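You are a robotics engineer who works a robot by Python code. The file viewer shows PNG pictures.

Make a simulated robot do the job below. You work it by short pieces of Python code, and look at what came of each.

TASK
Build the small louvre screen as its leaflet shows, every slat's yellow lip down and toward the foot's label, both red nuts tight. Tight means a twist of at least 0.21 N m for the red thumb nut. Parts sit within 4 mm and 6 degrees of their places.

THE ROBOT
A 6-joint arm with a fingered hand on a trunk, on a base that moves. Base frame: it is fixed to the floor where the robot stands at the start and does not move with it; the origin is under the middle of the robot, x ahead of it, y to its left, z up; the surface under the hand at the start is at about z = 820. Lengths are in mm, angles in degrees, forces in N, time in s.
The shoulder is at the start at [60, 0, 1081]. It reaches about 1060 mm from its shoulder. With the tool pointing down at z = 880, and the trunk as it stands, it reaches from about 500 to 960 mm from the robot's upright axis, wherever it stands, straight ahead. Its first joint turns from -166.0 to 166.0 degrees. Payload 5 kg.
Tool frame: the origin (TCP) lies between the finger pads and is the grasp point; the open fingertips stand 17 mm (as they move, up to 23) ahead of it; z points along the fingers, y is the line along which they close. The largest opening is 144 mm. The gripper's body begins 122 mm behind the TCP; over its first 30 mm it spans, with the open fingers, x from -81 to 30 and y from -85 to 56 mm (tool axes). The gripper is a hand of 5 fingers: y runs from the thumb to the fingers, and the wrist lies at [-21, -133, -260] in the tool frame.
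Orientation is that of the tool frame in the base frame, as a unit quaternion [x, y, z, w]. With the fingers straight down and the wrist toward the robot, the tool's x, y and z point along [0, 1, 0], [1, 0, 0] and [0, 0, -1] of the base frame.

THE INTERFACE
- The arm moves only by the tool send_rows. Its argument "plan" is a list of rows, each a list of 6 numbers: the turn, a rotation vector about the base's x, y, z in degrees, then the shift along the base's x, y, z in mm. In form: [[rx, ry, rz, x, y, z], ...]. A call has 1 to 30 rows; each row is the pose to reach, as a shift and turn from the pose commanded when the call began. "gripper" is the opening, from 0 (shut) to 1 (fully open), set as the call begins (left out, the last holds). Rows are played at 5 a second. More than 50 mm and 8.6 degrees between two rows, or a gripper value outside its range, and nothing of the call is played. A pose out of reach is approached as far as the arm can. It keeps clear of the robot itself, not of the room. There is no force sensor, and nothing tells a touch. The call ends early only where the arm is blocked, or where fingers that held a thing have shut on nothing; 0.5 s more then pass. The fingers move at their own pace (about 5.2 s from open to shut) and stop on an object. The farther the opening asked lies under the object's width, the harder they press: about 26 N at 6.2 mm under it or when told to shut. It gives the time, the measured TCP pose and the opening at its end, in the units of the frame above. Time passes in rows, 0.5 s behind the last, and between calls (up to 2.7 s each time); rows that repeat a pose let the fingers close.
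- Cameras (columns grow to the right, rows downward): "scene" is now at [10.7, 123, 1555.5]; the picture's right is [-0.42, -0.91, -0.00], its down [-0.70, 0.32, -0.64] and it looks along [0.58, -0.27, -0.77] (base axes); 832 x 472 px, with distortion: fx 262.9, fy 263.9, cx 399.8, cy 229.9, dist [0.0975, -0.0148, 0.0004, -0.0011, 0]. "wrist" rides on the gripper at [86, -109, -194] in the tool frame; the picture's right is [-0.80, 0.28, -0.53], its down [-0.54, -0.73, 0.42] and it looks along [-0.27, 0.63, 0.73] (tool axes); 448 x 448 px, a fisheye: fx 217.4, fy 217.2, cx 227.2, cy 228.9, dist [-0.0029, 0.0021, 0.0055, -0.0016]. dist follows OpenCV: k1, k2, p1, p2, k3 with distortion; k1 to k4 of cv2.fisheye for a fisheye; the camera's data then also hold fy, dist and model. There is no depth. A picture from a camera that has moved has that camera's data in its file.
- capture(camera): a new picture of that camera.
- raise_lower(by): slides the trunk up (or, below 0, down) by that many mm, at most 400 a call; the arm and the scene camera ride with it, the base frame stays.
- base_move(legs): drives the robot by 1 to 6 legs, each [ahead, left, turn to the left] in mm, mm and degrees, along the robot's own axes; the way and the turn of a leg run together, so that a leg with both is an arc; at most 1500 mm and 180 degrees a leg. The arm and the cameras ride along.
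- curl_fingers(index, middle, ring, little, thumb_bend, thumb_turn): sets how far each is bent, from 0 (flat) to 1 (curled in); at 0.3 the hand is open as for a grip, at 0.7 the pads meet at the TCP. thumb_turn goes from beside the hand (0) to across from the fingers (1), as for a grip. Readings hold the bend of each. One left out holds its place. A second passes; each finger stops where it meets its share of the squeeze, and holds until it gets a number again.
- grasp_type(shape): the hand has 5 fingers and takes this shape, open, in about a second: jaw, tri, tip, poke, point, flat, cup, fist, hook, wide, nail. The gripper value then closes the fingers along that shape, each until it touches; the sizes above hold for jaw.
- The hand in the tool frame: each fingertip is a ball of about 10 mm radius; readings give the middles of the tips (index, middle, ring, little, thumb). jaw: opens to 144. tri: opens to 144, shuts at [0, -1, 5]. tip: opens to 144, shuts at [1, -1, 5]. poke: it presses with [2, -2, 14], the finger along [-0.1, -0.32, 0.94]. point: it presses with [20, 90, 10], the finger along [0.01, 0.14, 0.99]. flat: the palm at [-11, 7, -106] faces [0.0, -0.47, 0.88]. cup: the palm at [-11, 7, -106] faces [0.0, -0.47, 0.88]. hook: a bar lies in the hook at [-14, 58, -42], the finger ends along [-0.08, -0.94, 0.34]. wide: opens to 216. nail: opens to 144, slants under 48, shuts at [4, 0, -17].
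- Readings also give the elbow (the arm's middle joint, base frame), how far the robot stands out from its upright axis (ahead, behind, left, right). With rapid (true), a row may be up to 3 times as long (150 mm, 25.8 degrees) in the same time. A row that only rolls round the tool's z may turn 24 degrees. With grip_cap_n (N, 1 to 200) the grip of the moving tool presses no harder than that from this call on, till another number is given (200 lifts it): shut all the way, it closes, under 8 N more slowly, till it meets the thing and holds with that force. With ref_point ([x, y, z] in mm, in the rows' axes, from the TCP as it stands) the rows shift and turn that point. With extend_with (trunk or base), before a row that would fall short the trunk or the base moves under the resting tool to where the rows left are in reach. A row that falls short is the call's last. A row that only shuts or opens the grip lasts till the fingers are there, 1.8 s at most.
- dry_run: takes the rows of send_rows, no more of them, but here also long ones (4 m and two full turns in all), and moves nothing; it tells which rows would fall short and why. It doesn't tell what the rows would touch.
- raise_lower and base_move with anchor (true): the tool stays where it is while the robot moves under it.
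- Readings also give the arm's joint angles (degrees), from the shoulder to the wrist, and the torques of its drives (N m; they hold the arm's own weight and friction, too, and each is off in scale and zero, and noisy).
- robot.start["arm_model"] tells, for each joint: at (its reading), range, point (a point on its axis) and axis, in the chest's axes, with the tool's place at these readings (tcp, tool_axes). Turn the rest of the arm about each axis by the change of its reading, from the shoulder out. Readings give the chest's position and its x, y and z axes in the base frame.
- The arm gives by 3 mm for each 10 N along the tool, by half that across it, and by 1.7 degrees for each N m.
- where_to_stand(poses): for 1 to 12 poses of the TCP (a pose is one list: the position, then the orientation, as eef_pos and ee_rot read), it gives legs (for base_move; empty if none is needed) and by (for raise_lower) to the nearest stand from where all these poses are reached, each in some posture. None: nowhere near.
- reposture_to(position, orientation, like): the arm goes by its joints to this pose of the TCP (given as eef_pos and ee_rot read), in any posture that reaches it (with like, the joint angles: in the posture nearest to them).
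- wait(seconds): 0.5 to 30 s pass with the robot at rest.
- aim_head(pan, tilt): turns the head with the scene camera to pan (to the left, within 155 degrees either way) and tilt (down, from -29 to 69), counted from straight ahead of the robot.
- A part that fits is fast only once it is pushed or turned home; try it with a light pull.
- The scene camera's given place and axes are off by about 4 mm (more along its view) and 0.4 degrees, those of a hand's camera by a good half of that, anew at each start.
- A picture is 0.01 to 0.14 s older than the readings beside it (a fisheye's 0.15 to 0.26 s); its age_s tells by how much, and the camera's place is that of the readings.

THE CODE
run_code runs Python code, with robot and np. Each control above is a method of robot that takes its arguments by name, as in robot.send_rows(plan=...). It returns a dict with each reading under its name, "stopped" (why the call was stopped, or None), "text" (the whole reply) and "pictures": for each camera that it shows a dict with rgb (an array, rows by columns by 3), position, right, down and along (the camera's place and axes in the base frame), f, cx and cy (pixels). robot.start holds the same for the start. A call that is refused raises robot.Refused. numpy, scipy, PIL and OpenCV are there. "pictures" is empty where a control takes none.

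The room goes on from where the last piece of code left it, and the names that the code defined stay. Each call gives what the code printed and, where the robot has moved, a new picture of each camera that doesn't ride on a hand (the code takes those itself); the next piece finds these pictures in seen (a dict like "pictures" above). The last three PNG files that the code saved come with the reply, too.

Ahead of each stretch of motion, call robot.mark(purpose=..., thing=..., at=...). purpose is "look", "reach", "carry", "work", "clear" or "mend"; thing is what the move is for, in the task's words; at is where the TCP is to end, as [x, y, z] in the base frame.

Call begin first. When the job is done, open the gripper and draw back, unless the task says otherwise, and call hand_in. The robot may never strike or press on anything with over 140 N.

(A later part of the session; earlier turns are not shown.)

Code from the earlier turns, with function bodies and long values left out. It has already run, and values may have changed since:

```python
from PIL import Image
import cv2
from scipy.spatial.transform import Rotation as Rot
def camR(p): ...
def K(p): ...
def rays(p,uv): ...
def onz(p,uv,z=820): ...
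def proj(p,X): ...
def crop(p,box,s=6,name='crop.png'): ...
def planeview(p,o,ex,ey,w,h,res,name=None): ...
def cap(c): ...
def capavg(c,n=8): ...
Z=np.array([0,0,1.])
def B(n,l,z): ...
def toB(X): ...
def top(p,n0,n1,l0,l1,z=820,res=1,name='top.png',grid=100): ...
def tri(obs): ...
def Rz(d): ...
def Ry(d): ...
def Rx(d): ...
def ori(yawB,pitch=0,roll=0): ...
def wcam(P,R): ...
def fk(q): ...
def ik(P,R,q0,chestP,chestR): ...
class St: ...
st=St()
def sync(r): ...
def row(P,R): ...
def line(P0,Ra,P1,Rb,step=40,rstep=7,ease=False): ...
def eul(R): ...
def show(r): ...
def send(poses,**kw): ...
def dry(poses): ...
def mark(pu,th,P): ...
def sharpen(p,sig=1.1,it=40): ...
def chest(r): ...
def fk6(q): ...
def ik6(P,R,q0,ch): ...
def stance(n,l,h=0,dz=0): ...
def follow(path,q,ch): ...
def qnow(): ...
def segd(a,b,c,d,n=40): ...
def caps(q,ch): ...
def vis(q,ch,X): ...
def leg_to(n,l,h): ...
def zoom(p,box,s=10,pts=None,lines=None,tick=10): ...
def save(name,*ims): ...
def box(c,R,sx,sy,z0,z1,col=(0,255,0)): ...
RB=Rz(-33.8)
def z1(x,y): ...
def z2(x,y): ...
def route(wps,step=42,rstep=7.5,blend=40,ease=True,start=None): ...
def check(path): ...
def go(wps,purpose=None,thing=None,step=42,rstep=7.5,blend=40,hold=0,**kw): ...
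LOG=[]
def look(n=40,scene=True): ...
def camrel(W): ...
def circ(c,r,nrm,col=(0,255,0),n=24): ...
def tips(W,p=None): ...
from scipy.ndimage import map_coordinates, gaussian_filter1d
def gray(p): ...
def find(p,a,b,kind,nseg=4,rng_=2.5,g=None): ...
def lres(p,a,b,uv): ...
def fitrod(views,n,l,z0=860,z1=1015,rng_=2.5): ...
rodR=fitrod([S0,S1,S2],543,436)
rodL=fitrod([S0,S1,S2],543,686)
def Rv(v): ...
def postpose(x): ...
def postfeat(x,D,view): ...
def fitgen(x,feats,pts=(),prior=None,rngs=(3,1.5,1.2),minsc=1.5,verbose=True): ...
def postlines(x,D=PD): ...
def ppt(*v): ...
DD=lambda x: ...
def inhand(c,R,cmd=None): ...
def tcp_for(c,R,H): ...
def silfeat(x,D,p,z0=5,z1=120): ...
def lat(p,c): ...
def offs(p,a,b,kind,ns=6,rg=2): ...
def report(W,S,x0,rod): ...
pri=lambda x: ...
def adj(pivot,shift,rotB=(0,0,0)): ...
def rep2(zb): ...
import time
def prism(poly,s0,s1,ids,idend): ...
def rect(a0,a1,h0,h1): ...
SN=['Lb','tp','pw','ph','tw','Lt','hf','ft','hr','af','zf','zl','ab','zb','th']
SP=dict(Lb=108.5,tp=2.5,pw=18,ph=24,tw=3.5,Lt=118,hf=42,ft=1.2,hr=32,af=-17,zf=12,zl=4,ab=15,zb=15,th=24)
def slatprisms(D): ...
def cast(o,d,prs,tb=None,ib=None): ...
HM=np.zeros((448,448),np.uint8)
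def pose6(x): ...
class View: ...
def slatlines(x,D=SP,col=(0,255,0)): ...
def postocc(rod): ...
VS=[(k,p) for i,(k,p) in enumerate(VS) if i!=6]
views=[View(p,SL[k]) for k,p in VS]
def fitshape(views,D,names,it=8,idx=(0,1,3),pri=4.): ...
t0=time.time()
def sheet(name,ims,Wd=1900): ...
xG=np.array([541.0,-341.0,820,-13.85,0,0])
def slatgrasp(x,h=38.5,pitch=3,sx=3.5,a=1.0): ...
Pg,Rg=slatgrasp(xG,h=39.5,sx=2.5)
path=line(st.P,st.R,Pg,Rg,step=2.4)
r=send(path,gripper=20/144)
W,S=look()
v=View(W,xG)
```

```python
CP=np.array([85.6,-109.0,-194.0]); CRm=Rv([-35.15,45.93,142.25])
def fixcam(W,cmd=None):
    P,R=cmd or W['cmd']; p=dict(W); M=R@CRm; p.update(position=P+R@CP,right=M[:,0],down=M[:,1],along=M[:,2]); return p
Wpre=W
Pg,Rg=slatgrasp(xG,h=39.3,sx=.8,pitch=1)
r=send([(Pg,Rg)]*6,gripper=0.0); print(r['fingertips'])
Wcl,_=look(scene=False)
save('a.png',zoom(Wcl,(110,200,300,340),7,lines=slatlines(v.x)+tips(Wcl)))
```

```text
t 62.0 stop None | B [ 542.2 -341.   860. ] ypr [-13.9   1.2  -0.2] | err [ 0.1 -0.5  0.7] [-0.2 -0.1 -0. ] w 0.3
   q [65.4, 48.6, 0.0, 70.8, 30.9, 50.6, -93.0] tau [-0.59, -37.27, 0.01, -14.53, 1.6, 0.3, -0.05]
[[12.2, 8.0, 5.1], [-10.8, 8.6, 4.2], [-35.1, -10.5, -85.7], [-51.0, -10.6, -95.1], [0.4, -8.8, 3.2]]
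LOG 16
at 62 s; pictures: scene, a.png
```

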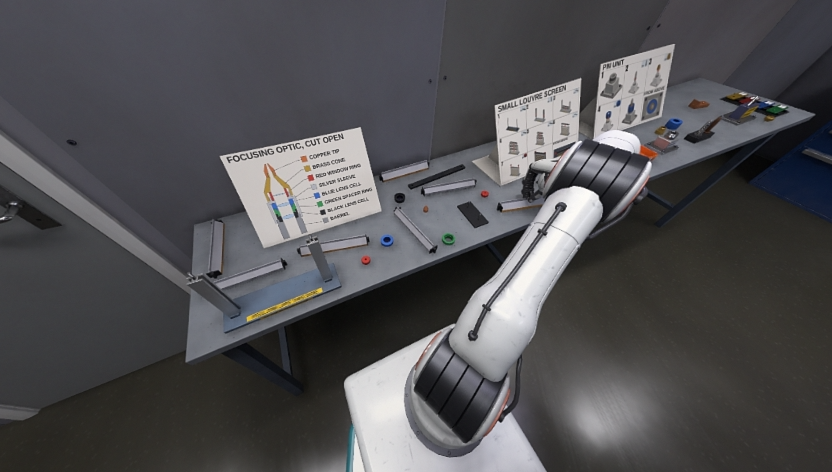

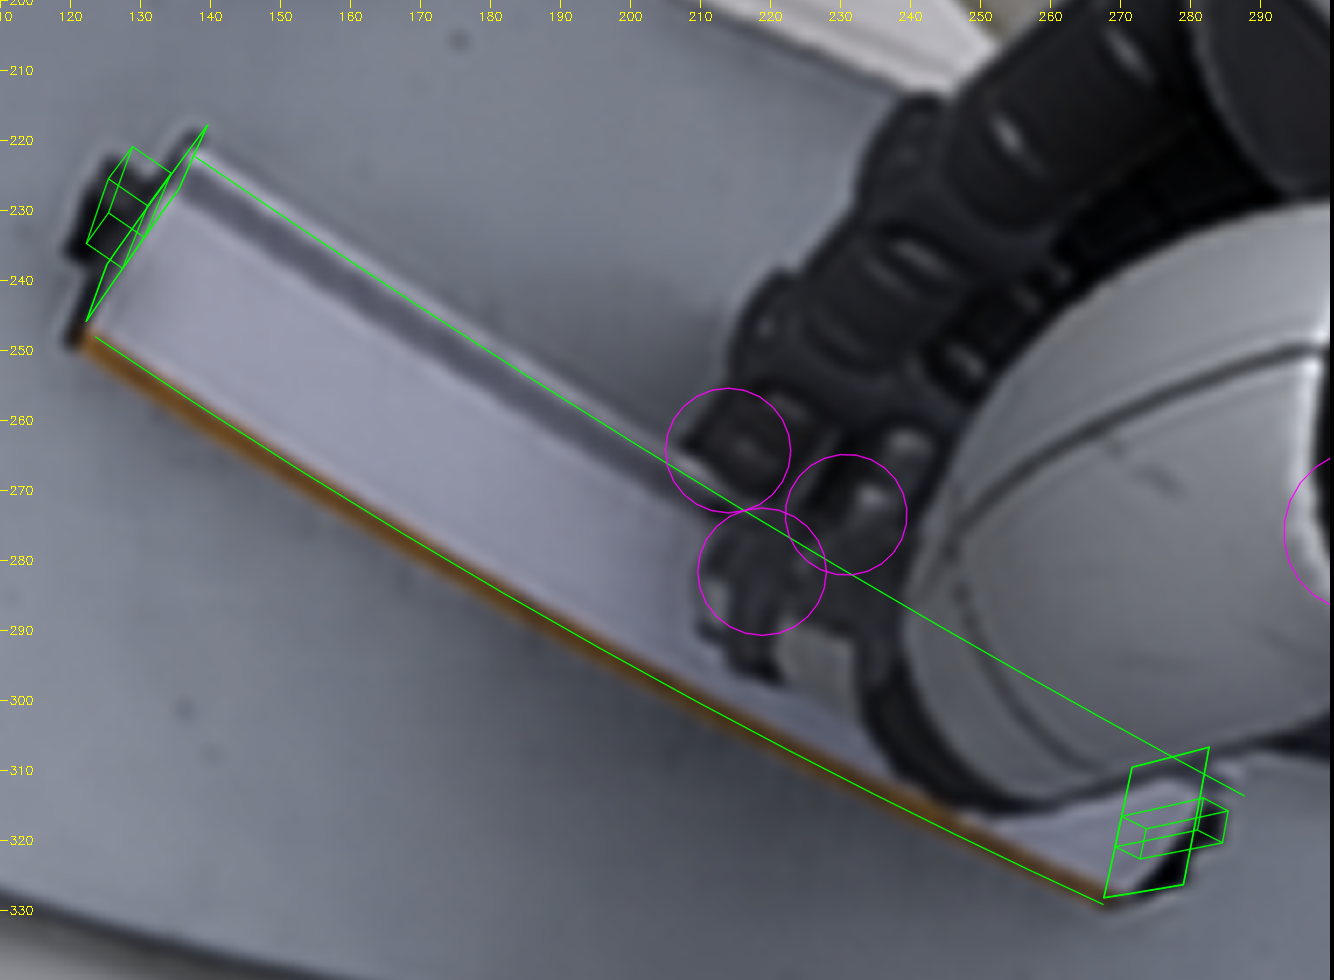

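```python
HMopen=HM.copy()
HANDC=np.array([(203,263),(211,250),(214,236),(228,228),(233,210),(280,173),(300,168),(345,188),(448,255),(448,448),(395,400),(370,365),(330,335),(318,312),(290,312),(272,314),(256,319),(243,317),(231,307),(214,300),(206,291),(205,277)])
HMc=np.zeros((448,448),np.uint8); cv2.circle(HMc,(227,229),240,1,-1); cv2.fillPoly(HMc,[HANDC.astype(np.int32)],0)
def x6(c,R):
    y,p,r_=Rot.from_matrix(RB.T@R).as_euler('ZYX',degrees=True); return np.r_[toB(c),y,p,r_]
def world(H,cmd=None):
    P,R=cmd or (st.P,st.R); return P+R@H[0],R@H[1]
def hdesc(H):
    c,R=world(H,(np.zeros(3),ori(0))); x=x6(c+R@[0,0,35],R); return x.round(2)
def fitheld(W,x,it=8,occl=(),prior=(4,4,3,4,15,4)):
    global HM
    HM=HMc; v=View(fixcam(W),x,ext=((-20,17),(-120,120),(0,40)),occl=occl); v.fitpose(SP,range(6),it,prior=prior); HM=HMopen
    H=inhand(*pose6(v.x),W['cmd']); print('slat',v.x.round(2),'sd',v.sd.round(2),'\n  fin point in hand (y,x,up,yaw,roll,tilt)',hdesc(H)); return v,H
v0,H0=fitheld(Wcl,xG+[0,0,0,0,5,0])
r=go([(st.P+45*Z,st.R)],'carry','slat',step=12)
W,S=look()
v1,H=fitheld(W,x6(*world(H0)))
save('a.png',zoom(fixcam(W),(110,200,300,340),5,lines=slatlines(v1.x)),v1.pic(3.5))
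```

```text
slat [ 539.23 -339.99  821.73  -13.45    0.49    0.56] sd [0.11 0.09 0.16 0.07 0.31 0.1 ] 
  fin point in hand (y,x,up,yaw,roll,tilt) [-2.7  -0.59 -2.52  0.4   1.49  0.57]
rows 5 ik err 0.0 margin 67 maxstep 1 end q [ 65.  46.  69.  26.  55. -90.]
t 63.4 stop None | B [ 541.3 -340.   904.8] ypr [-13.9   1.   -0.2] | err [-0.8  0.4  0.5] [-0.2 -0.  -0. ] w 1.3
   q [65.3, 45.3, 0.0, 69.7, 26.8, 54.4, -89.8] tau [-0.67, -37.86, 0.12, -16.8, 1.85, 0.24, 0.0]
LOG 17
slat [ 539.1  -340.1   867.19  -13.81    0.5     0.67] sd [0.14 0.09 0.16 0.08 0.36 0.11] 
  fin point in hand (y,x,up,yaw,roll,tilt) [-2.79 -0.8  -2.07  0.04  1.5   0.67]
at 63 s; pictures: scene, a.png
```

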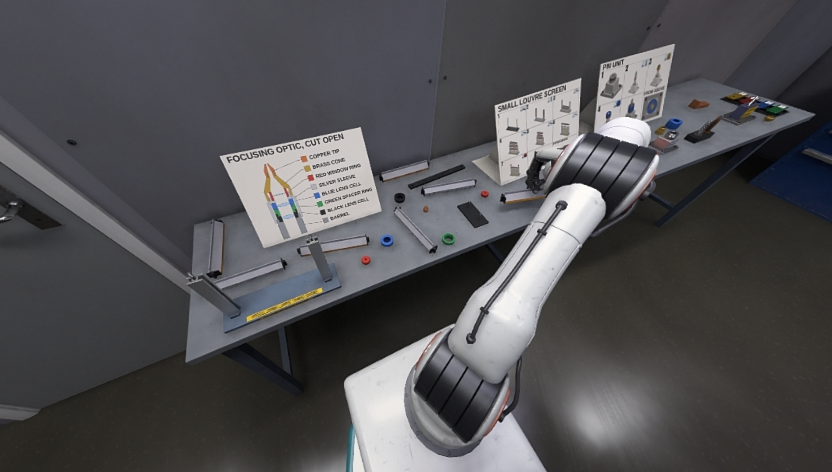

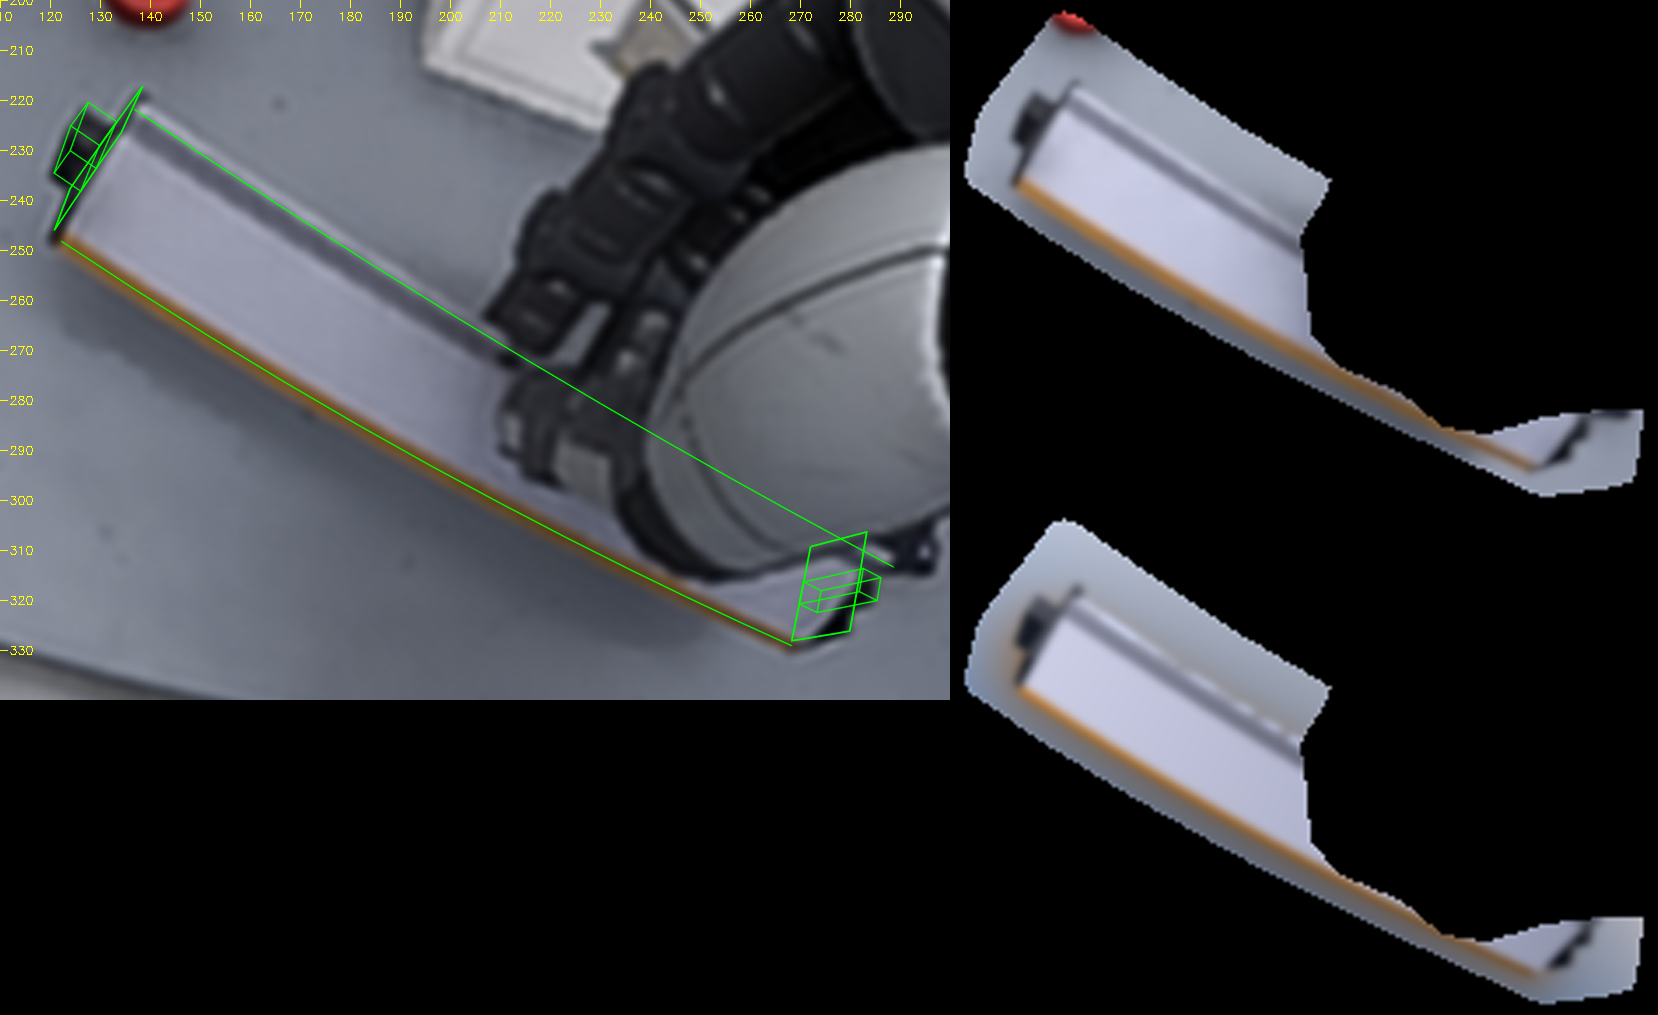

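```python
import matplotlib; matplotlib.use('Agg'); import matplotlib.pyplot as plt
def angprof(p,x,s0=40,s1=95):
    c,R=pose6(x); o=R.T@(p['position']-c); a0=np.degrees(np.arctan2(-o[0],o[2]-20)); an=np.radians(a0+np.arange(-7,7,.05)); rr=np.hypot(o[0],o[2]-20)
    X=np.stack(np.broadcast_arrays(o[0]+rr*np.sin(an)[:,None],np.linspace(s0,s1,60)[None],o[2]-rr*np.cos(an)[:,None]),-1)
    q=proj(p,c+X.reshape(-1,3)@R.T); pr=np.stack([map_coordinates(p['rgb'][...,k].astype(float),[q[:,1],q[:,0]],order=3).reshape(len(an),-1).mean(1) for k in range(3)],1)
    return rr*(an-np.radians(a0)),pr,a0
fig,ax=plt.subplots(3,1,figsize=(12,10))
for a_,(p,x) in zip(ax,((fixcam(LOG[14][0]),xG),(fixcam(Wpre),v.x),(fixcam(W),v1.x))):
    u,pr,a0=angprof(p,x)
    for k,cn in enumerate('rgb'): a_.plot(u,pr[:,k],cn)
    a_.set_title('view %.1f'%a0); a_.set_xticks(np.arange(-28,28,2)); a_.grid(); a_.set_xlim(-28,20)
plt.tight_layout(); plt.savefig('a.png'); plt.close()
HM=HMc
for ro in (0,4,8,12,16):
    c,R=pose6(v1.x); piv=c+R@[-8,0,22]; R2=R@Ry(ro); vv=View(fixcam(W),v1.x,ext=((-20,17),(-120,120),(0,40))); vv.x=x6(piv-R2@[-8,0,22],R2)
    vv.fitpose(SP,(0,1,2,3,5),5); vv.w[:]=1; print(ro,vv.x,int((vv.res(vv.x,SP)**2).sum()),hdesc(inhand(*pose6(vv.x))))
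HM=HMopen
```

```text
Traceback (most recent call last):
  File "code43", line 2, in <module>
    import matplotlib; matplotlib.use('Agg'); import matplotlib.pyplot as plt
    ^^^^^^^^^^^^^^^^^
ModuleNotFoundError: No module named 'matplotlib'
at 63 s; pictures: none, as the robot has not moved
```

```python
def angprof(p,x,s0=40,s1=95):
    c,R=pose6(x); o=R.T@(p['position']-c); a0=np.degrees(np.arctan2(-o[0],o[2]-20)); an=np.radians(a0+np.arange(-7,7,.05)); rr=np.hypot(o[0],o[2]-20)
    X=np.stack(np.broadcast_arrays(o[0]+rr*np.sin(an)[:,None],np.linspace(s0,s1,60)[None],o[2]-rr*np.cos(an)[:,None]),-1)
    q=proj(p,c+X.reshape(-1,3)@R.T); pr=np.stack([map_coordinates(p['rgb'][...,k].astype(float),[q[:,1],q[:,0]],order=3).reshape(len(an),-1).mean(1) for k in range(3)],1)
    return rr*(an-np.radians(a0)),pr,a0
def plot(u,pr,title=''):
    im=np.full((300,1400,3),255,np.uint8)
    for t in range(-28,28,2): cv2.line(im,(700+t*25,0),(700+t*25,285),(220,220,220),1); cv2.putText(im,str(t),(690+t*25,297),0,.4,(0,0,0),1)
    for k,col in enumerate(((255,0,0),(0,160,0),(0,0,255))): cv2.polylines(im,[np.c_[700+u*25,285-pr[:,k]*1.3].astype(np.int32)],False,col,1,cv2.LINE_AA)
    cv2.putText(im,title,(10,15),0,.5,(0,0,0),1); return im
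ims=[]
for p,x in ((fixcam(LOG[14][0]),xG),(fixcam(Wpre),v.x),(fixcam(W),v1.x)):
    u,pr,a0=angprof(p,x); ims.append(plot(u,pr,'view %.1f'%a0))
Image.fromarray(np.vstack(ims)).save('a.png')
HM=HMc
for ro in (0,4,8,12,16):
    c,R=pose6(v1.x); piv=c+R@[-8,0,22]; R2=R@Ry(ro); vv=View(fixcam(W),v1.x,ext=((-20,17),(-120,120),(0,40))); vv.x=x6(piv-R2@[-8,0,22],R2)
    vv.fitpose(SP,(0,1,2,3,5),5); vv.w[:]=1; print(ro,vv.x,int((vv.res(vv.x,SP)**2).sum()),hdesc(inhand(*pose6(vv.x))))
HM=HMopen
```

```text
0 [ 538.85 -340.09  867.17  -13.87    0.5     0.64] 4837559 [-3.04 -0.82 -2.08 -0.02  1.5   0.64]
4 [ 537.54 -339.76  867.5   -13.53    4.5     1.08] 4660156 [-1.94 -1.07 -1.88  0.32  5.5   1.09]
8 [ 537.12 -339.65  865.35  -14.04    8.5    -0.09] 4707189 [ 0.01 -0.38 -4.34 -0.19  9.5  -0.09]
12 [ 537.6  -339.65  861.53  -15.83   12.5    -2.9 ] 4785749 [ 2.85  1.2  -8.7  -1.99 13.5  -2.93]
16 [ 537.22 -339.36  859.39  -17.22   16.5    -4.63] 4894575 [  4.8    2.12 -11.54  -3.39  17.5   -4.69]
at 63 s; pictures: a.png
```

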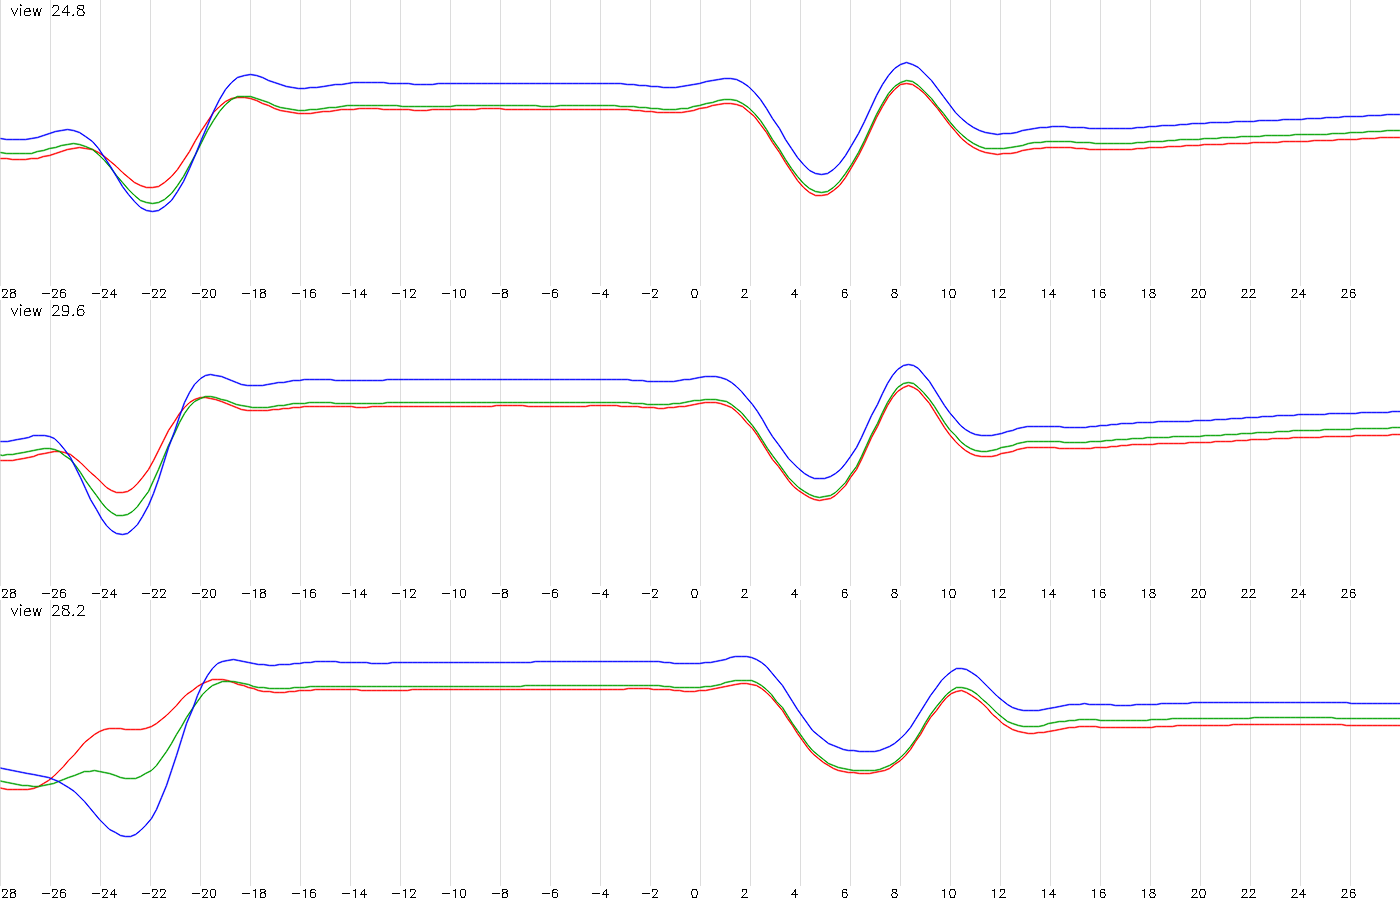

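```python
FP=dict(Lb=107.,af=-18.3,hd=33.4)
def blue(p): q=dict(p); q['g']=p['rgb'][...,2].astype(np.float32) if p['model']=='fisheye' else p['rgbf'][...,2]; return q
def sfeat(x,F,mode='closed'):
    c,R=pose6(x); f=lambda *v: c+R@np.array(v); Lb=F['Lb']; af=F['af']; wg=lambda t,s_: f(-1.2+(af+1.2)*t,s_,29-20*t)
    o=[(f(0,28,38),f(0,100,38),'peak',4),(f(-1.2,28,F['hd']),f(-1.2,100,F['hd']),'dip',4),(wg(1,-30 if mode=='closed' else 10),wg(1,100),'dn',6),(wg(.35,Lb),wg(.8,Lb),'edge',2)]
    if mode!='hover': o+=[(wg(1,-102),wg(1,-85),'dn',2),(wg(.5,-Lb),wg(.78,-Lb),'edge',2)]
    return o
pp=blue(fixcam(Wpre))
for ft in sfeat(v.x,FP,'open'): print(ft[2],[round(float(sc),1) for u,sc in find(pp,*ft)])
FF=lambda y:dict(Lb=y[3],af=y[4],hd=y[5])
y=fitgen([540,-340.6,-14,107,-18.3,33.4],[(pp,lambda y:sfeat([y[0],y[1],820,y[2],0,0],FF(y),'open'))],verbose=2)
pp=blue(fixcam(LOG[14][0]))
y2=fitgen([540,-340.6,-14,107,-18.3,33.4],[(pp,lambda y:sfeat([y[0],y[1],820,y[2],0,0],FF(y),'hover'))],prior=lambda z:np.array([z[3]-y[3]]),verbose=2)
```

```text
peak [26.8, 30.4, 31.6, 34.1]
dip [20.8, 23.3, 24.6, 26.2]
dn [45.4, 53.9, 58.8, 59.6, 59.8, 59.4]
edge [36.5, 35.3]
dn [44.0, 41.0]
edge [61.4, 59.3]
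fit [ 538.97 -340.05  -14.18  106.23  -16.97   34.33] 
 sd [0.11 0.14 0.06 0.14 0.12 0.22]
[[-0.0, 0.0, -0.0, 0.0], [-0.1, -0.0, -0.0, 0.1], [-0.0, -0.0, 0.0, -0.0, 0.0, 0.0], [-0.1, 0.1], [0.1, -0.0], [0.0, -0.0]]
fit [ 540.89 -339.62  -14.35  106.23  -17.36   33.52] 
 sd [0.2  0.22 0.14 0.15 0.14 0.3 ]
[[0.1, -0.1, -0.0, 0.0], [0.0, -0.0, -0.0, 0.0], [-0.1, 0.0, 0.1, 0.0, -0.0, -0.0], [-0.1, 0.1], [-0.0]]
at 63 s; pictures: none, as the robot has not moved
```

```python
FP.update(Lb=106.23,af=-17.05,hd=34.1)
def xfromh(hd,cmd):
    R=RB@Rz(hd[3])@Ry(hd[4])@Rx(hd[5]); c=B(*hd[:3])-R@[0,0,35]
    H=inhand(c,R,(np.zeros(3),ori(0))); return x6(*world(H,cmd)),H
def held(W,hd0,mu,sd,verbose=1,rngs=(3,1.5,1.2)):
    mu=np.array(mu,float); sd=np.array(sd,float)
    hd=fitgen(hd0,[(blue(fixcam(W)),lambda h:sfeat(xfromh(h,W['cmd'])[0],FP))],prior=lambda h:.1*(h-mu)/sd,verbose=verbose,minsc=6,rngs=rngs)
    x,H=xfromh(hd,W['cmd']); print(' world',x); return hd,x,H
hd0=[0,-.4,-4.3,-.2,9,0]
print('free'); held(Wcl,hd0,hd0,[9,9,9,9,20,9],2); held(W,hd0,hd0,[9,9,9,9,20,9],2)
print('on bench'); hdc,_,_=held(Wcl,hd0,hd0,[9,9,9,9,20,.1],2)
print('lifted'); hd,x,H=held(W,hd0,hdc,[9,9,9,.15,20,9],2)
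for i,uv in ((7,None),(13,None)):
    Wq=LOG[i][0]; P,R=Wq['cmd']; P=P.copy(); P[2]=1004.7; p=fixcam(Wq,(P,R)); rod=rodR if i==7 else rodL
    xx=fitgen(np.r_[rod,830,0,0,0,28,187,18],[(p,lambda x:postfeat(x,DD(x),'w')[:2])],pts=[(p,ppt(0,0,1),(231.5,273.9) if i==7 else (232.4,276),1)],prior=lambda x:(x[2:]-[830,0,0,0,28,187,18])*3,verbose=1)
```

```text
free
fit [-4.45 -0.55  2.54  1.44  4.76  2.64] 
 sd [2.27 0.94 3.76 0.82 2.77 1.94]
[[-0.2, -0.2, -0.3, -0.4], [0.4, 0.4, 0.5, 0.4], [-0.0, -0.0, -0.0, -0.0, -0.0, -0.0], [-0.0, 0.0], [0.0, -0.0], [0.1, -0.1], [-0.0, -0.0, 0.1, 0.0, -0.0, 0.0]]
 world [ 535.77 -337.87  826.87  -12.41    3.76    2.62]
fit [-4.38 -0.73  2.5   0.98  4.93  2.57] 
 sd [2.24 0.92 3.68 0.82 2.73 1.92]
[[-0.1, -0.2, -0.3, -0.4], [0.3, 0.4, 0.5, 0.4], [-0.0, -0.0, -0.0, -0.0, -0.0, 0.0], [0.0, -0.0], [0.0, 0.0], [0.0, -0.0], [-0.0, -0.0, 0.1, 0.0, -0.0, 0.0]]
 world [ 535.71 -338.06  871.84  -12.87    3.93    2.55]
on bench
fit [-1.46  0.76 -2.36  0.18  8.61  0.01] 
 sd [0.3  0.14 0.41 0.1  0.72 0.15]
[[-0.3, -0.3, -0.2, -0.2], [0.4, 0.4, 0.6, 0.6], [-0.0, -0.0, -0.0, -0.0, -0.0, -0.0], [-0.1, 0.1], [0.1, -0.0], [0.0, -0.0], [-0.0, 0.0, 0.0, 0.0, -0.0, 0.0]]
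 world [ 536.46 -338.29  822.22  -13.67    7.61    0.01]
lifted
fit [-2.52  0.07 -0.54  0.22  7.23  0.94] 
 sd [0.58 0.25 0.89 0.22 0.96 0.46]
[[-0.2, -0.2, -0.2, -0.3], [0.3, 0.4, 0.6, 0.5], [-0.0, -0.0, -0.0, -0.0, -0.0, -0.0], [-0.0, 0.0], [0.0, 0.0], [0.0, -0.0], [-0.0, -0.0, 0.0, 0.0, -0.0, 0.0]]
 world [ 536.18 -338.34  868.93  -13.63    6.23    0.94]
fit [544.12 433.88 830.     0.02  -0.01   0.    28.   187.    18.  ] 
 sd [0.27 0.23 0.05 0.05 0.05 0.05 0.05 0.05 0.05]
fit [541.17 686.11 830.     0.02   0.    -0.01  28.02 187.    18.01] 
 sd [0.22 0.2  0.05 0.05 0.05 0.05 0.05 0.05 0.05]
at 63 s; pictures: none, as the robot has not moved
```

```python
hd=np.array([-1.5,.5,-2.3,0,8.6,.1]); x,H=xfromh(hd,(st.P,st.R))
TG=np.array([543,560.3,1017,.3,0,0])
def at(z,dn=0,dl=0,dyaw=0): return tcp_for(*pose6(TG+[dn,dl,z-1017,dyaw,0,0]),H)
r=go([(B(541,-280,960),ori(-12,2)),at(1070,0,-300),at(1068,0,-30),at(1050)],'carry','slat',step=42,blend=40)
W,S=look(); 
x,_=xfromh(hd,W['cmd']); p=fixcam(W)
def postsl(c):
    cc,R=pose6(c); return sum([box(cc+R@[0,sg*126,0],R,18,28,-187,0,(255,0,0)) for sg in (1,-1)],[])
ls=slatlines(x)+postsl(TG)
save('a.png',zoom(p,(80,200,310,380),4,lines=ls),zoom(p,(80,200,310,380),4)); save('b.png',zoom(S,(160,200,350,340),5,lines=ls),zoom(S,(160,200,350,340),5))
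```

```text
rows 24 ik err 0.0 margin 11 maxstep 17 end q [-46. -12. 123. -61.  51.  60.]
t 69.4 stop None | B [ 542.2  560.3 1086.7] ypr [ 0.2  8.6 -0.2] | err [-1.9  0.5 -0.8] [-0.1 -0.  -0.1] w 1.2
   q [-45.4, -12.4, 0.0, 123.3, -60.8, 51.6, 59.5] tau [-0.16, -15.95, 0.5, -17.04, -1.64, -1.31, -0.08]
LOG 18
at 69 s; pictures: scene, a.png, b.png
```

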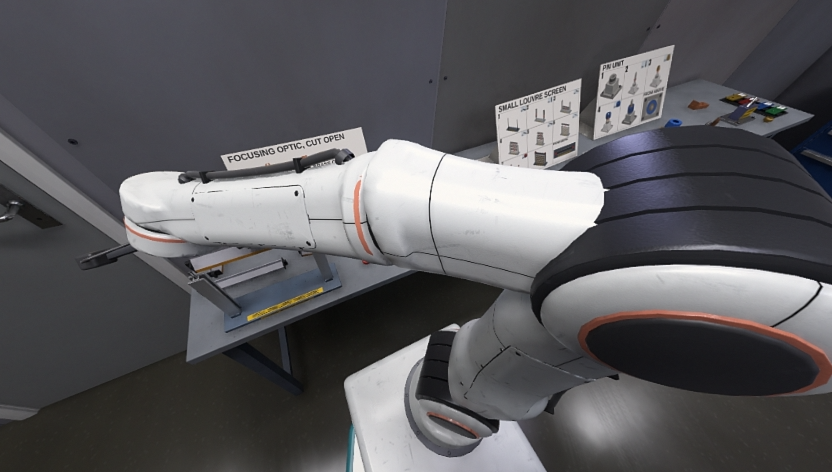

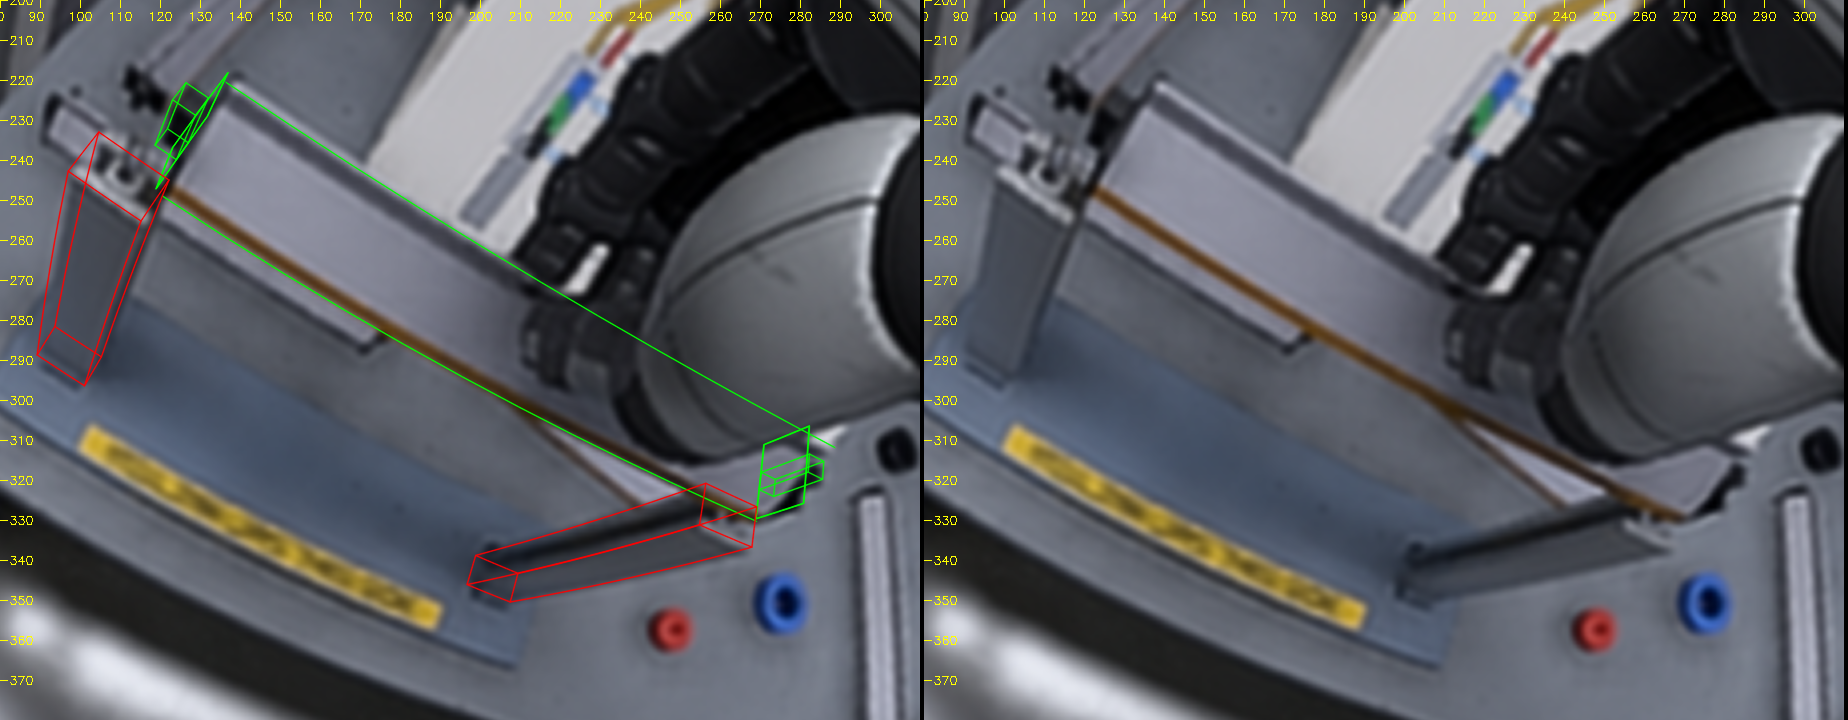

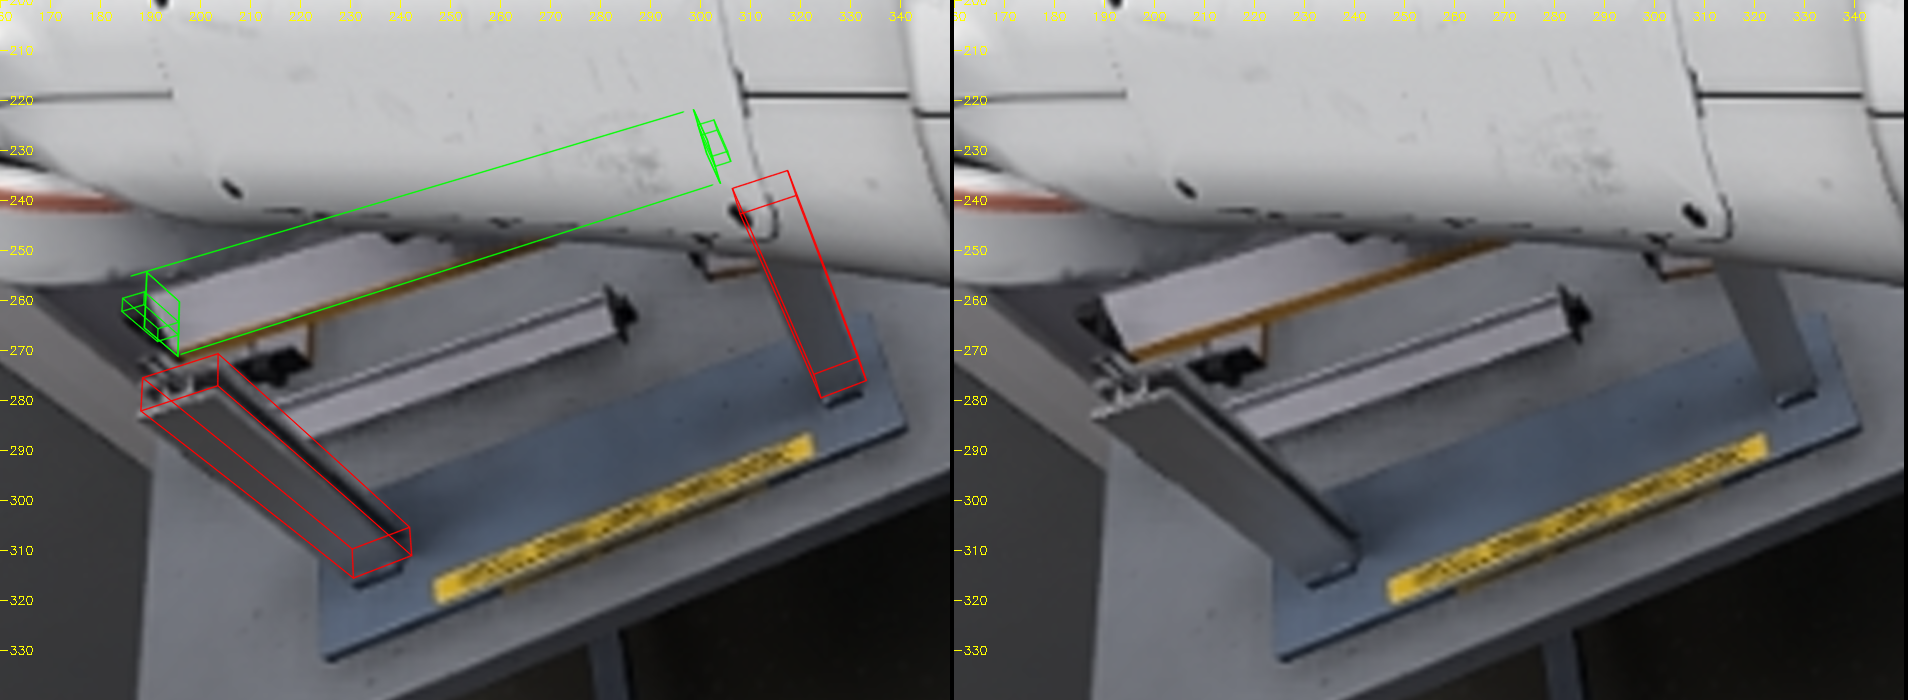

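```python
def sfeat(x,F,mode='closed'):
    c,R=pose6(x); f=lambda *v: c+R@np.array(v); Lb=F['Lb']; af=F['af']; wg=lambda t,s_: f(-1.2+(af+1.2)*t,s_,29-20*t)
    o=[(f(-1.2,28,F['ht']),f(-1.2,100,F['ht']),'dn',4),(f(-1.2,28,F['hd']),f(-1.2,100,F['hd']),'up',4),(wg(1,-30 if mode=='closed' else 10),wg(1,100),'dn',6),(wg(.35,Lb),wg(.8,Lb),'edge',2)]
    if mode!='hover': o+=[(wg(1,-102),wg(1,-85),'dn',2),(wg(.5,-Lb),wg(.78,-Lb),'edge',2)]
    return o
FF=lambda y:dict(Lb=y[3],af=y[4],hd=y[5],ht=38)
y=fitgen([539,-340,-14.2,106.2,-17,29],[(blue(fixcam(Wpre)),lambda y:sfeat([y[0],y[1],820,y[2],0,0],FF(y),'open'))],verbose=2,rngs=(2,1.2))
FP=FF(y)
print('on bench'); hdc,_,_=held(Wcl,hd,hd,[9,9,9,9,20,.1],2)
print('now'); hdn,x,H=held(W,hd,hdc,[.5,9,.5,.3,20,9],2)
def pfeat(y,left=True):
    o=[]; z=y[4]
    f=lambda a,b,c: B(y[0]+a,y[1]+b,z+c)
    if left: o+=[(f(-9,11,0),f(-9,-11,0),'up',3),(f(-9,14,-10),f(-9,14,-90),'edge',3)]
    f=lambda a,b,c: B(y[2]+a,y[3]+b,z+c)
    o+=[(f(-9,9,0),f(-9,-9,0),'up',2),(f(0,14,-30),f(0,14,-110),'dip',3),(f(-9,-14,-8),f(-9,-14,-90),'edge',3)]
    return o
def fitposts(W,y0,sz=5,verbose=2,rngs=(2,1.2)):
    y0=np.array(y0,float)
    return fitgen(y0,[(fixcam(W),pfeat)],prior=lambda y:np.array([(y[1]-y[3]-252)*.2,(y[4]-y0[4])*.1/sz]),verbose=verbose,rngs=rngs)
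yp=fitposts(W,[542,686,544,434,1017]); yp=fitposts(W,[542,686,544,434,1017],.1)
def pl(y): return box(B(y[0],y[1],y[4]),RB,18,28,-187,0,(255,0,0))+box(B(y[2],y[3],y[4]),RB,18,28,-187,0,(255,0,0))
ls=slatlines(x)+pl(yp)
save('a.png',zoom(p,(90,210,150,275),9),zoom(p,(90,210,150,275),9,lines=ls),zoom(p,(235,295,295,360),9,lines=ls))
```

```text
fit [ 538.7  -339.96  -14.18  106.2   -16.68   30.33] 
 sd [0.11 0.14 0.06 0.14 0.12 0.22]
[[-0.0, -0.0, -0.0, 0.0], [0.0, -0.0, -0.0, 0.0], [-0.0, -0.0, 0.0, -0.0, 0.0, 0.0], [-0.1, 0.1], [0.0, -0.0], [0.0, -0.0]]
on bench
fit [-2.24  0.74 -2.14  0.25  7.56  0.05] 
 sd [0.25 0.15 0.4  0.1  0.52 0.15]
[[0.1, 0.1, 0.2, 0.2], [-0.5, -0.4, -0.4, -0.3], [0.0, 0.0, 0.0, 0.0, 0.1, 0.1], [-0.1, 0.1], [0.1, -0.0], [0.0, -0.1], [-0.0, 0.0, 0.0, 0.0, -0.0, -0.0]]
 world [ 536.32 -338.25  822.35  -13.6     6.56    0.05]
now
fit [-1.82 -0.02 -2.4  -0.6   8.53 -0.12] 
 sd [0.42 0.25 0.66 0.23 0.71 0.4 ]
[[0.7, 0.3, 0.0, 0.1], [-0.5, -0.5, -0.4, -0.4], [0.1, 0.0, 0.0, 0.1, 0.1, 0.1], [-0.1, 0.1], [-0.0, -0.2], [0.0, -0.0], [0.1, -0.0, -0.1, -0.3, 0.0, -0.0]]
 world [ 542.75  559.7  1049.85   -0.29   -0.07   -0.13]
fit [ 543.63  684.83  543.11  433.13 1013.95] 
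 sd [0.47 0.23 0.41 0.64 0.88]
[[-0.2, 0.0, 0.1], [0.0, -0.0, -0.0], [-0.1, 0.1], [-0.1, 0.2, 0.6], [-0.3, -0.1, 0.0], [-0.1, -0.1]]
fit [ 542.09  684.21  541.69  435.37 1016.97] 
 sd [0.17 0.16 0.23 0.49 0.15]
[[-0.1, 0.0, 0.1], [0.0, -0.1, -0.0], [-0.0, 0.2], [-0.2, 0.2, 0.6], [-0.2, 0.0, 0.1], [-0.6, -0.0]]
at 69 s; pictures: a.png
```

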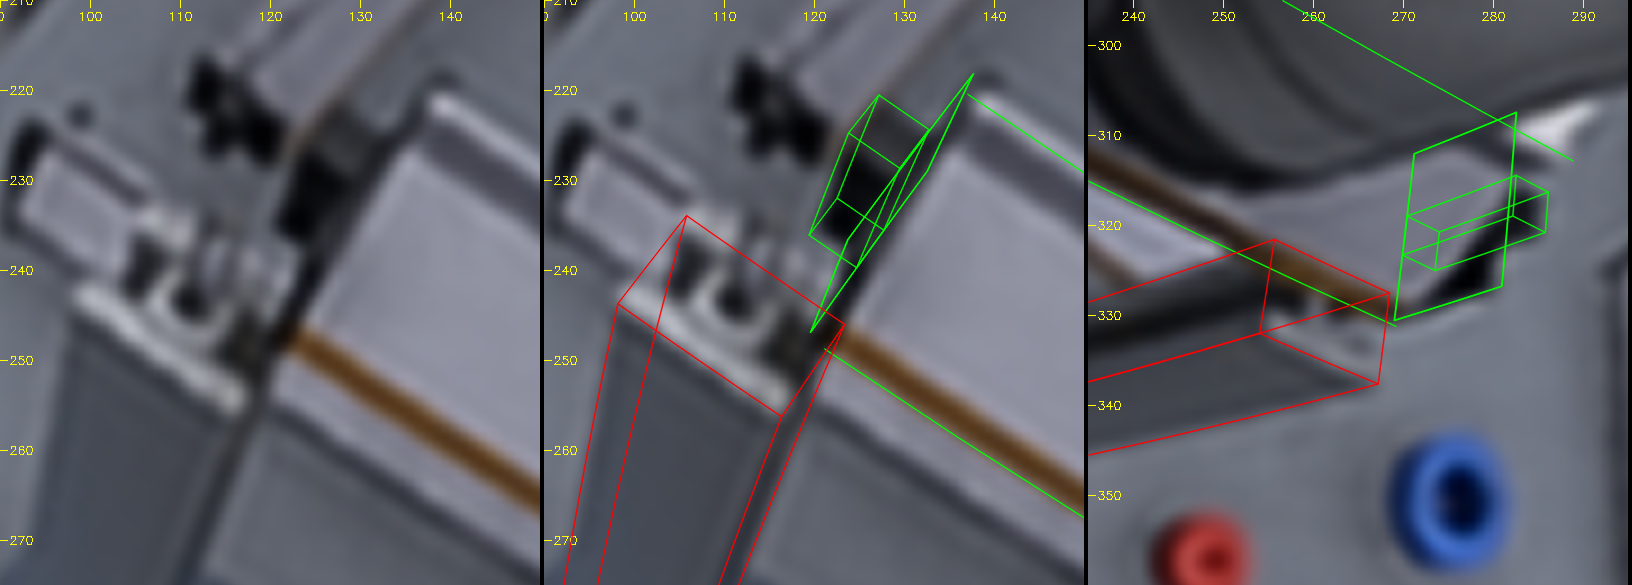

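```python
hd=hdn.copy(); TG=np.array([542.6,559.3,1017,-.1,0,0])
r=go([at(1021)],'carry','slat',step=14)
W,S=look(); p=fixcam(W)
hdn,x,Hn=held(W,hd,hd,[.5,9,.5,.3,20,9],2)
ls=slatlines(x)+pl(yp)
save('a.png',zoom(p,(95,205,155,270),9),zoom(p,(95,205,155,270),9,lines=ls),zoom(p,(240,295,300,360),9,lines=ls))
save('b.png',zoom(S,(175,250,235,300),10),zoom(S,(175,250,235,300),10,lines=ls),zoom(p,(240,295,300,350),9))
```

```text
rows 4 ik err 0.0 margin 21 maxstep 2 end q [-45. -11. 126. -62.  48.  64.]
t 70.8 stop None | B [ 543.8  558.2 1058.1] ypr [ 0.6  8.7 -0.5] | err [-0.3 -1.1 -0.5] [-0.6 -0.2  0. ] w 1.2
   q [-45.2, -10.9, 0.0, 126.1, -63.0, 47.7, 64.8] tau [-0.46, -15.88, 0.22, -17.04, -1.57, -1.09, -0.05]
LOG 19
fit [-1.71  0.2  -2.82 -0.79  8.38 -0.43] 
 sd [0.38 0.26 0.62 0.22 0.61 0.39]
[[0.0, 0.1, 0.2, 0.2], [-0.4, -0.3, -0.3, -0.3], [0.1, 0.1, 0.1, 0.0, 0.0, 0.1], [-0.1, 0.1], [-0.0, -0.1], [0.0, -0.0], [0.0, 0.0, -0.1, -0.1, -0.0, -0.0]]
 world [ 542.86  559.34 1020.6    -0.29   -0.15   -0.29]
at 71 s; pictures: scene, a.png, b.png
```

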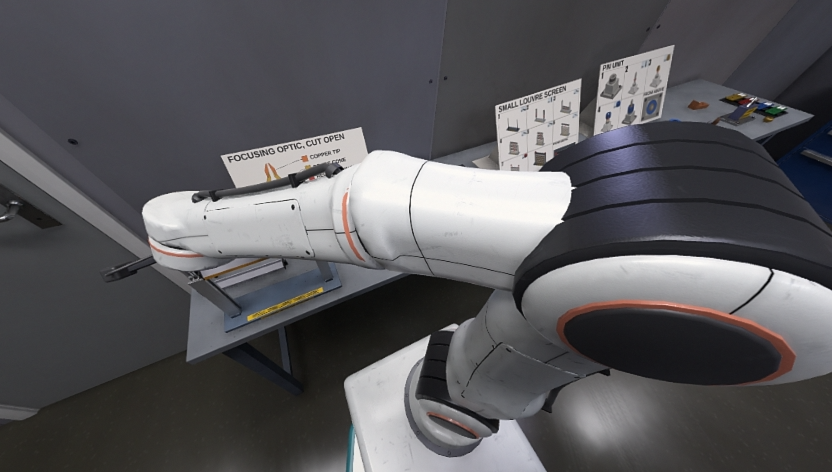

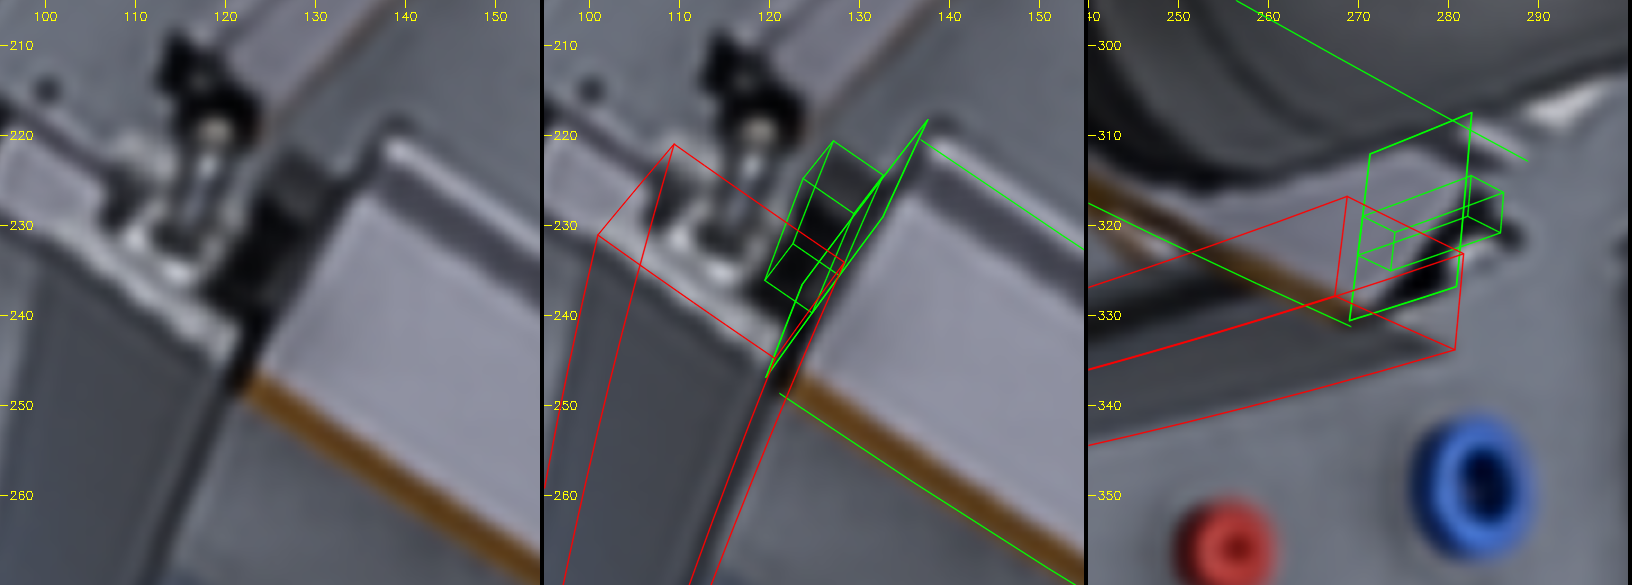

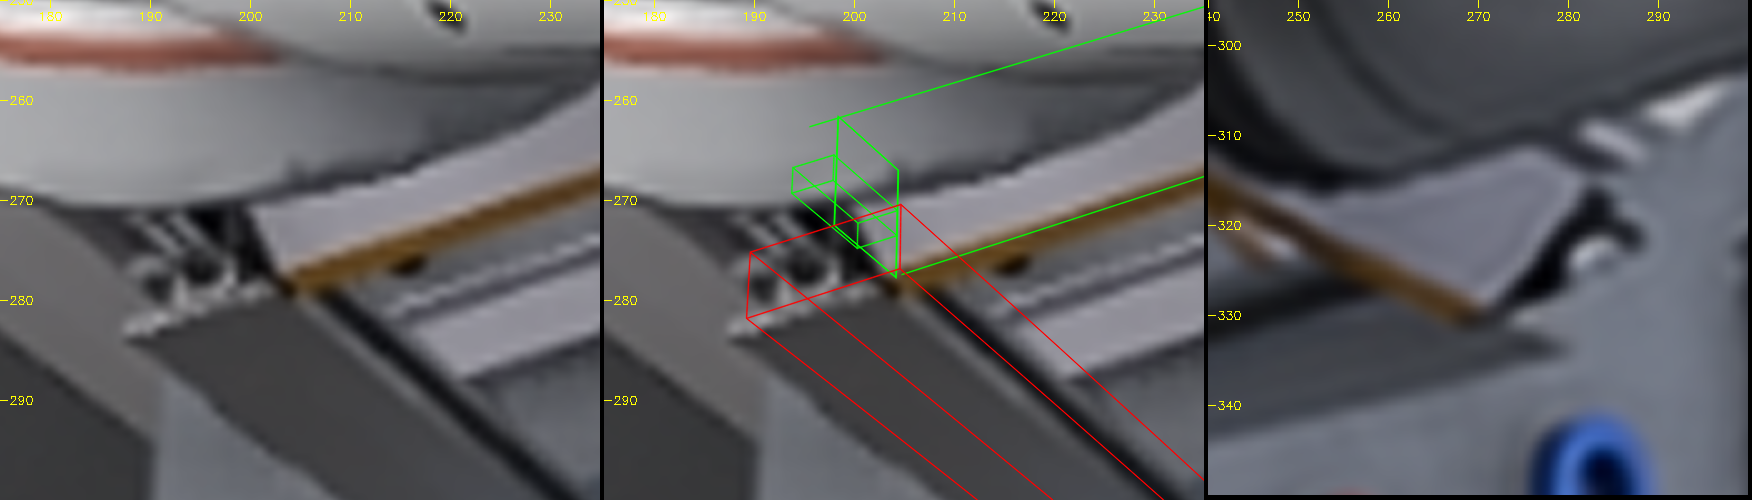

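```python
Wref=W; Sref=S
yp2=fitposts(W,[541.7,684.2,541.7,435,1017],.1)
mark('carry','slat',at(1008,-.4)[0])
r=send([at(z,-.4) for z in (1019,1016.5,1014,1011,1008)])
W,S=look(); p=fixcam(W)
hdn,x,Hn=held(W,hd,hd,[.5,9,.5,.3,20,9],2)
ls=slatlines(x)+pl(yp)
save('a.png',zoom(p,(95,205,155,270),9),zoom(p,(95,205,155,270),9,lines=ls),zoom(p,(240,295,300,360),9))
```

```text
fit [ 541.43  685.11  541.71  435.2  1016.95] 
 sd [0.18 0.16 0.22 0.45 0.16]
[[-0.2, 0.0, 0.2], [-0.1, 0.0, 0.0], [0.1, 0.1], [-0.3, -0.1, 0.5], [-0.0, 0.1, 0.2], [-0.4, -0.1]]
t 72.2 stop None | B [ 542.6  559.1 1045. ] ypr [ 0.7  8.8 -0.2] | err [-1.1 -0.2 -0.6] [-0.2 -0.2  0.2] w 1.2
   q [-45.3, -10.2, 0.0, 127.4, -64.4, 46.3, 67.6] tau [-0.9, -15.5, -0.06, -16.89, -1.74, -0.94, 0.0]
LOG 20
fit [-1.7   0.23 -2.79 -0.9   8.52 -0.69] 
 sd [0.38 0.33 0.62 0.23 0.62 0.41]
[[0.1, 0.1, 0.1, 0.2], [-0.4, -0.3, -0.3, -0.3], [0.2, 0.1, 0.1, 0.0, 0.0, 0.1], [-0.2, 0.3], [-0.1, -0.1], [0.0, -0.1], [0.0, 0.0, -0.1, -0.1, -0.0, -0.0]]
 world [ 542.37  559.23 1007.64   -0.39   -0.     -0.53]
at 72 s; pictures: scene, a.png
```

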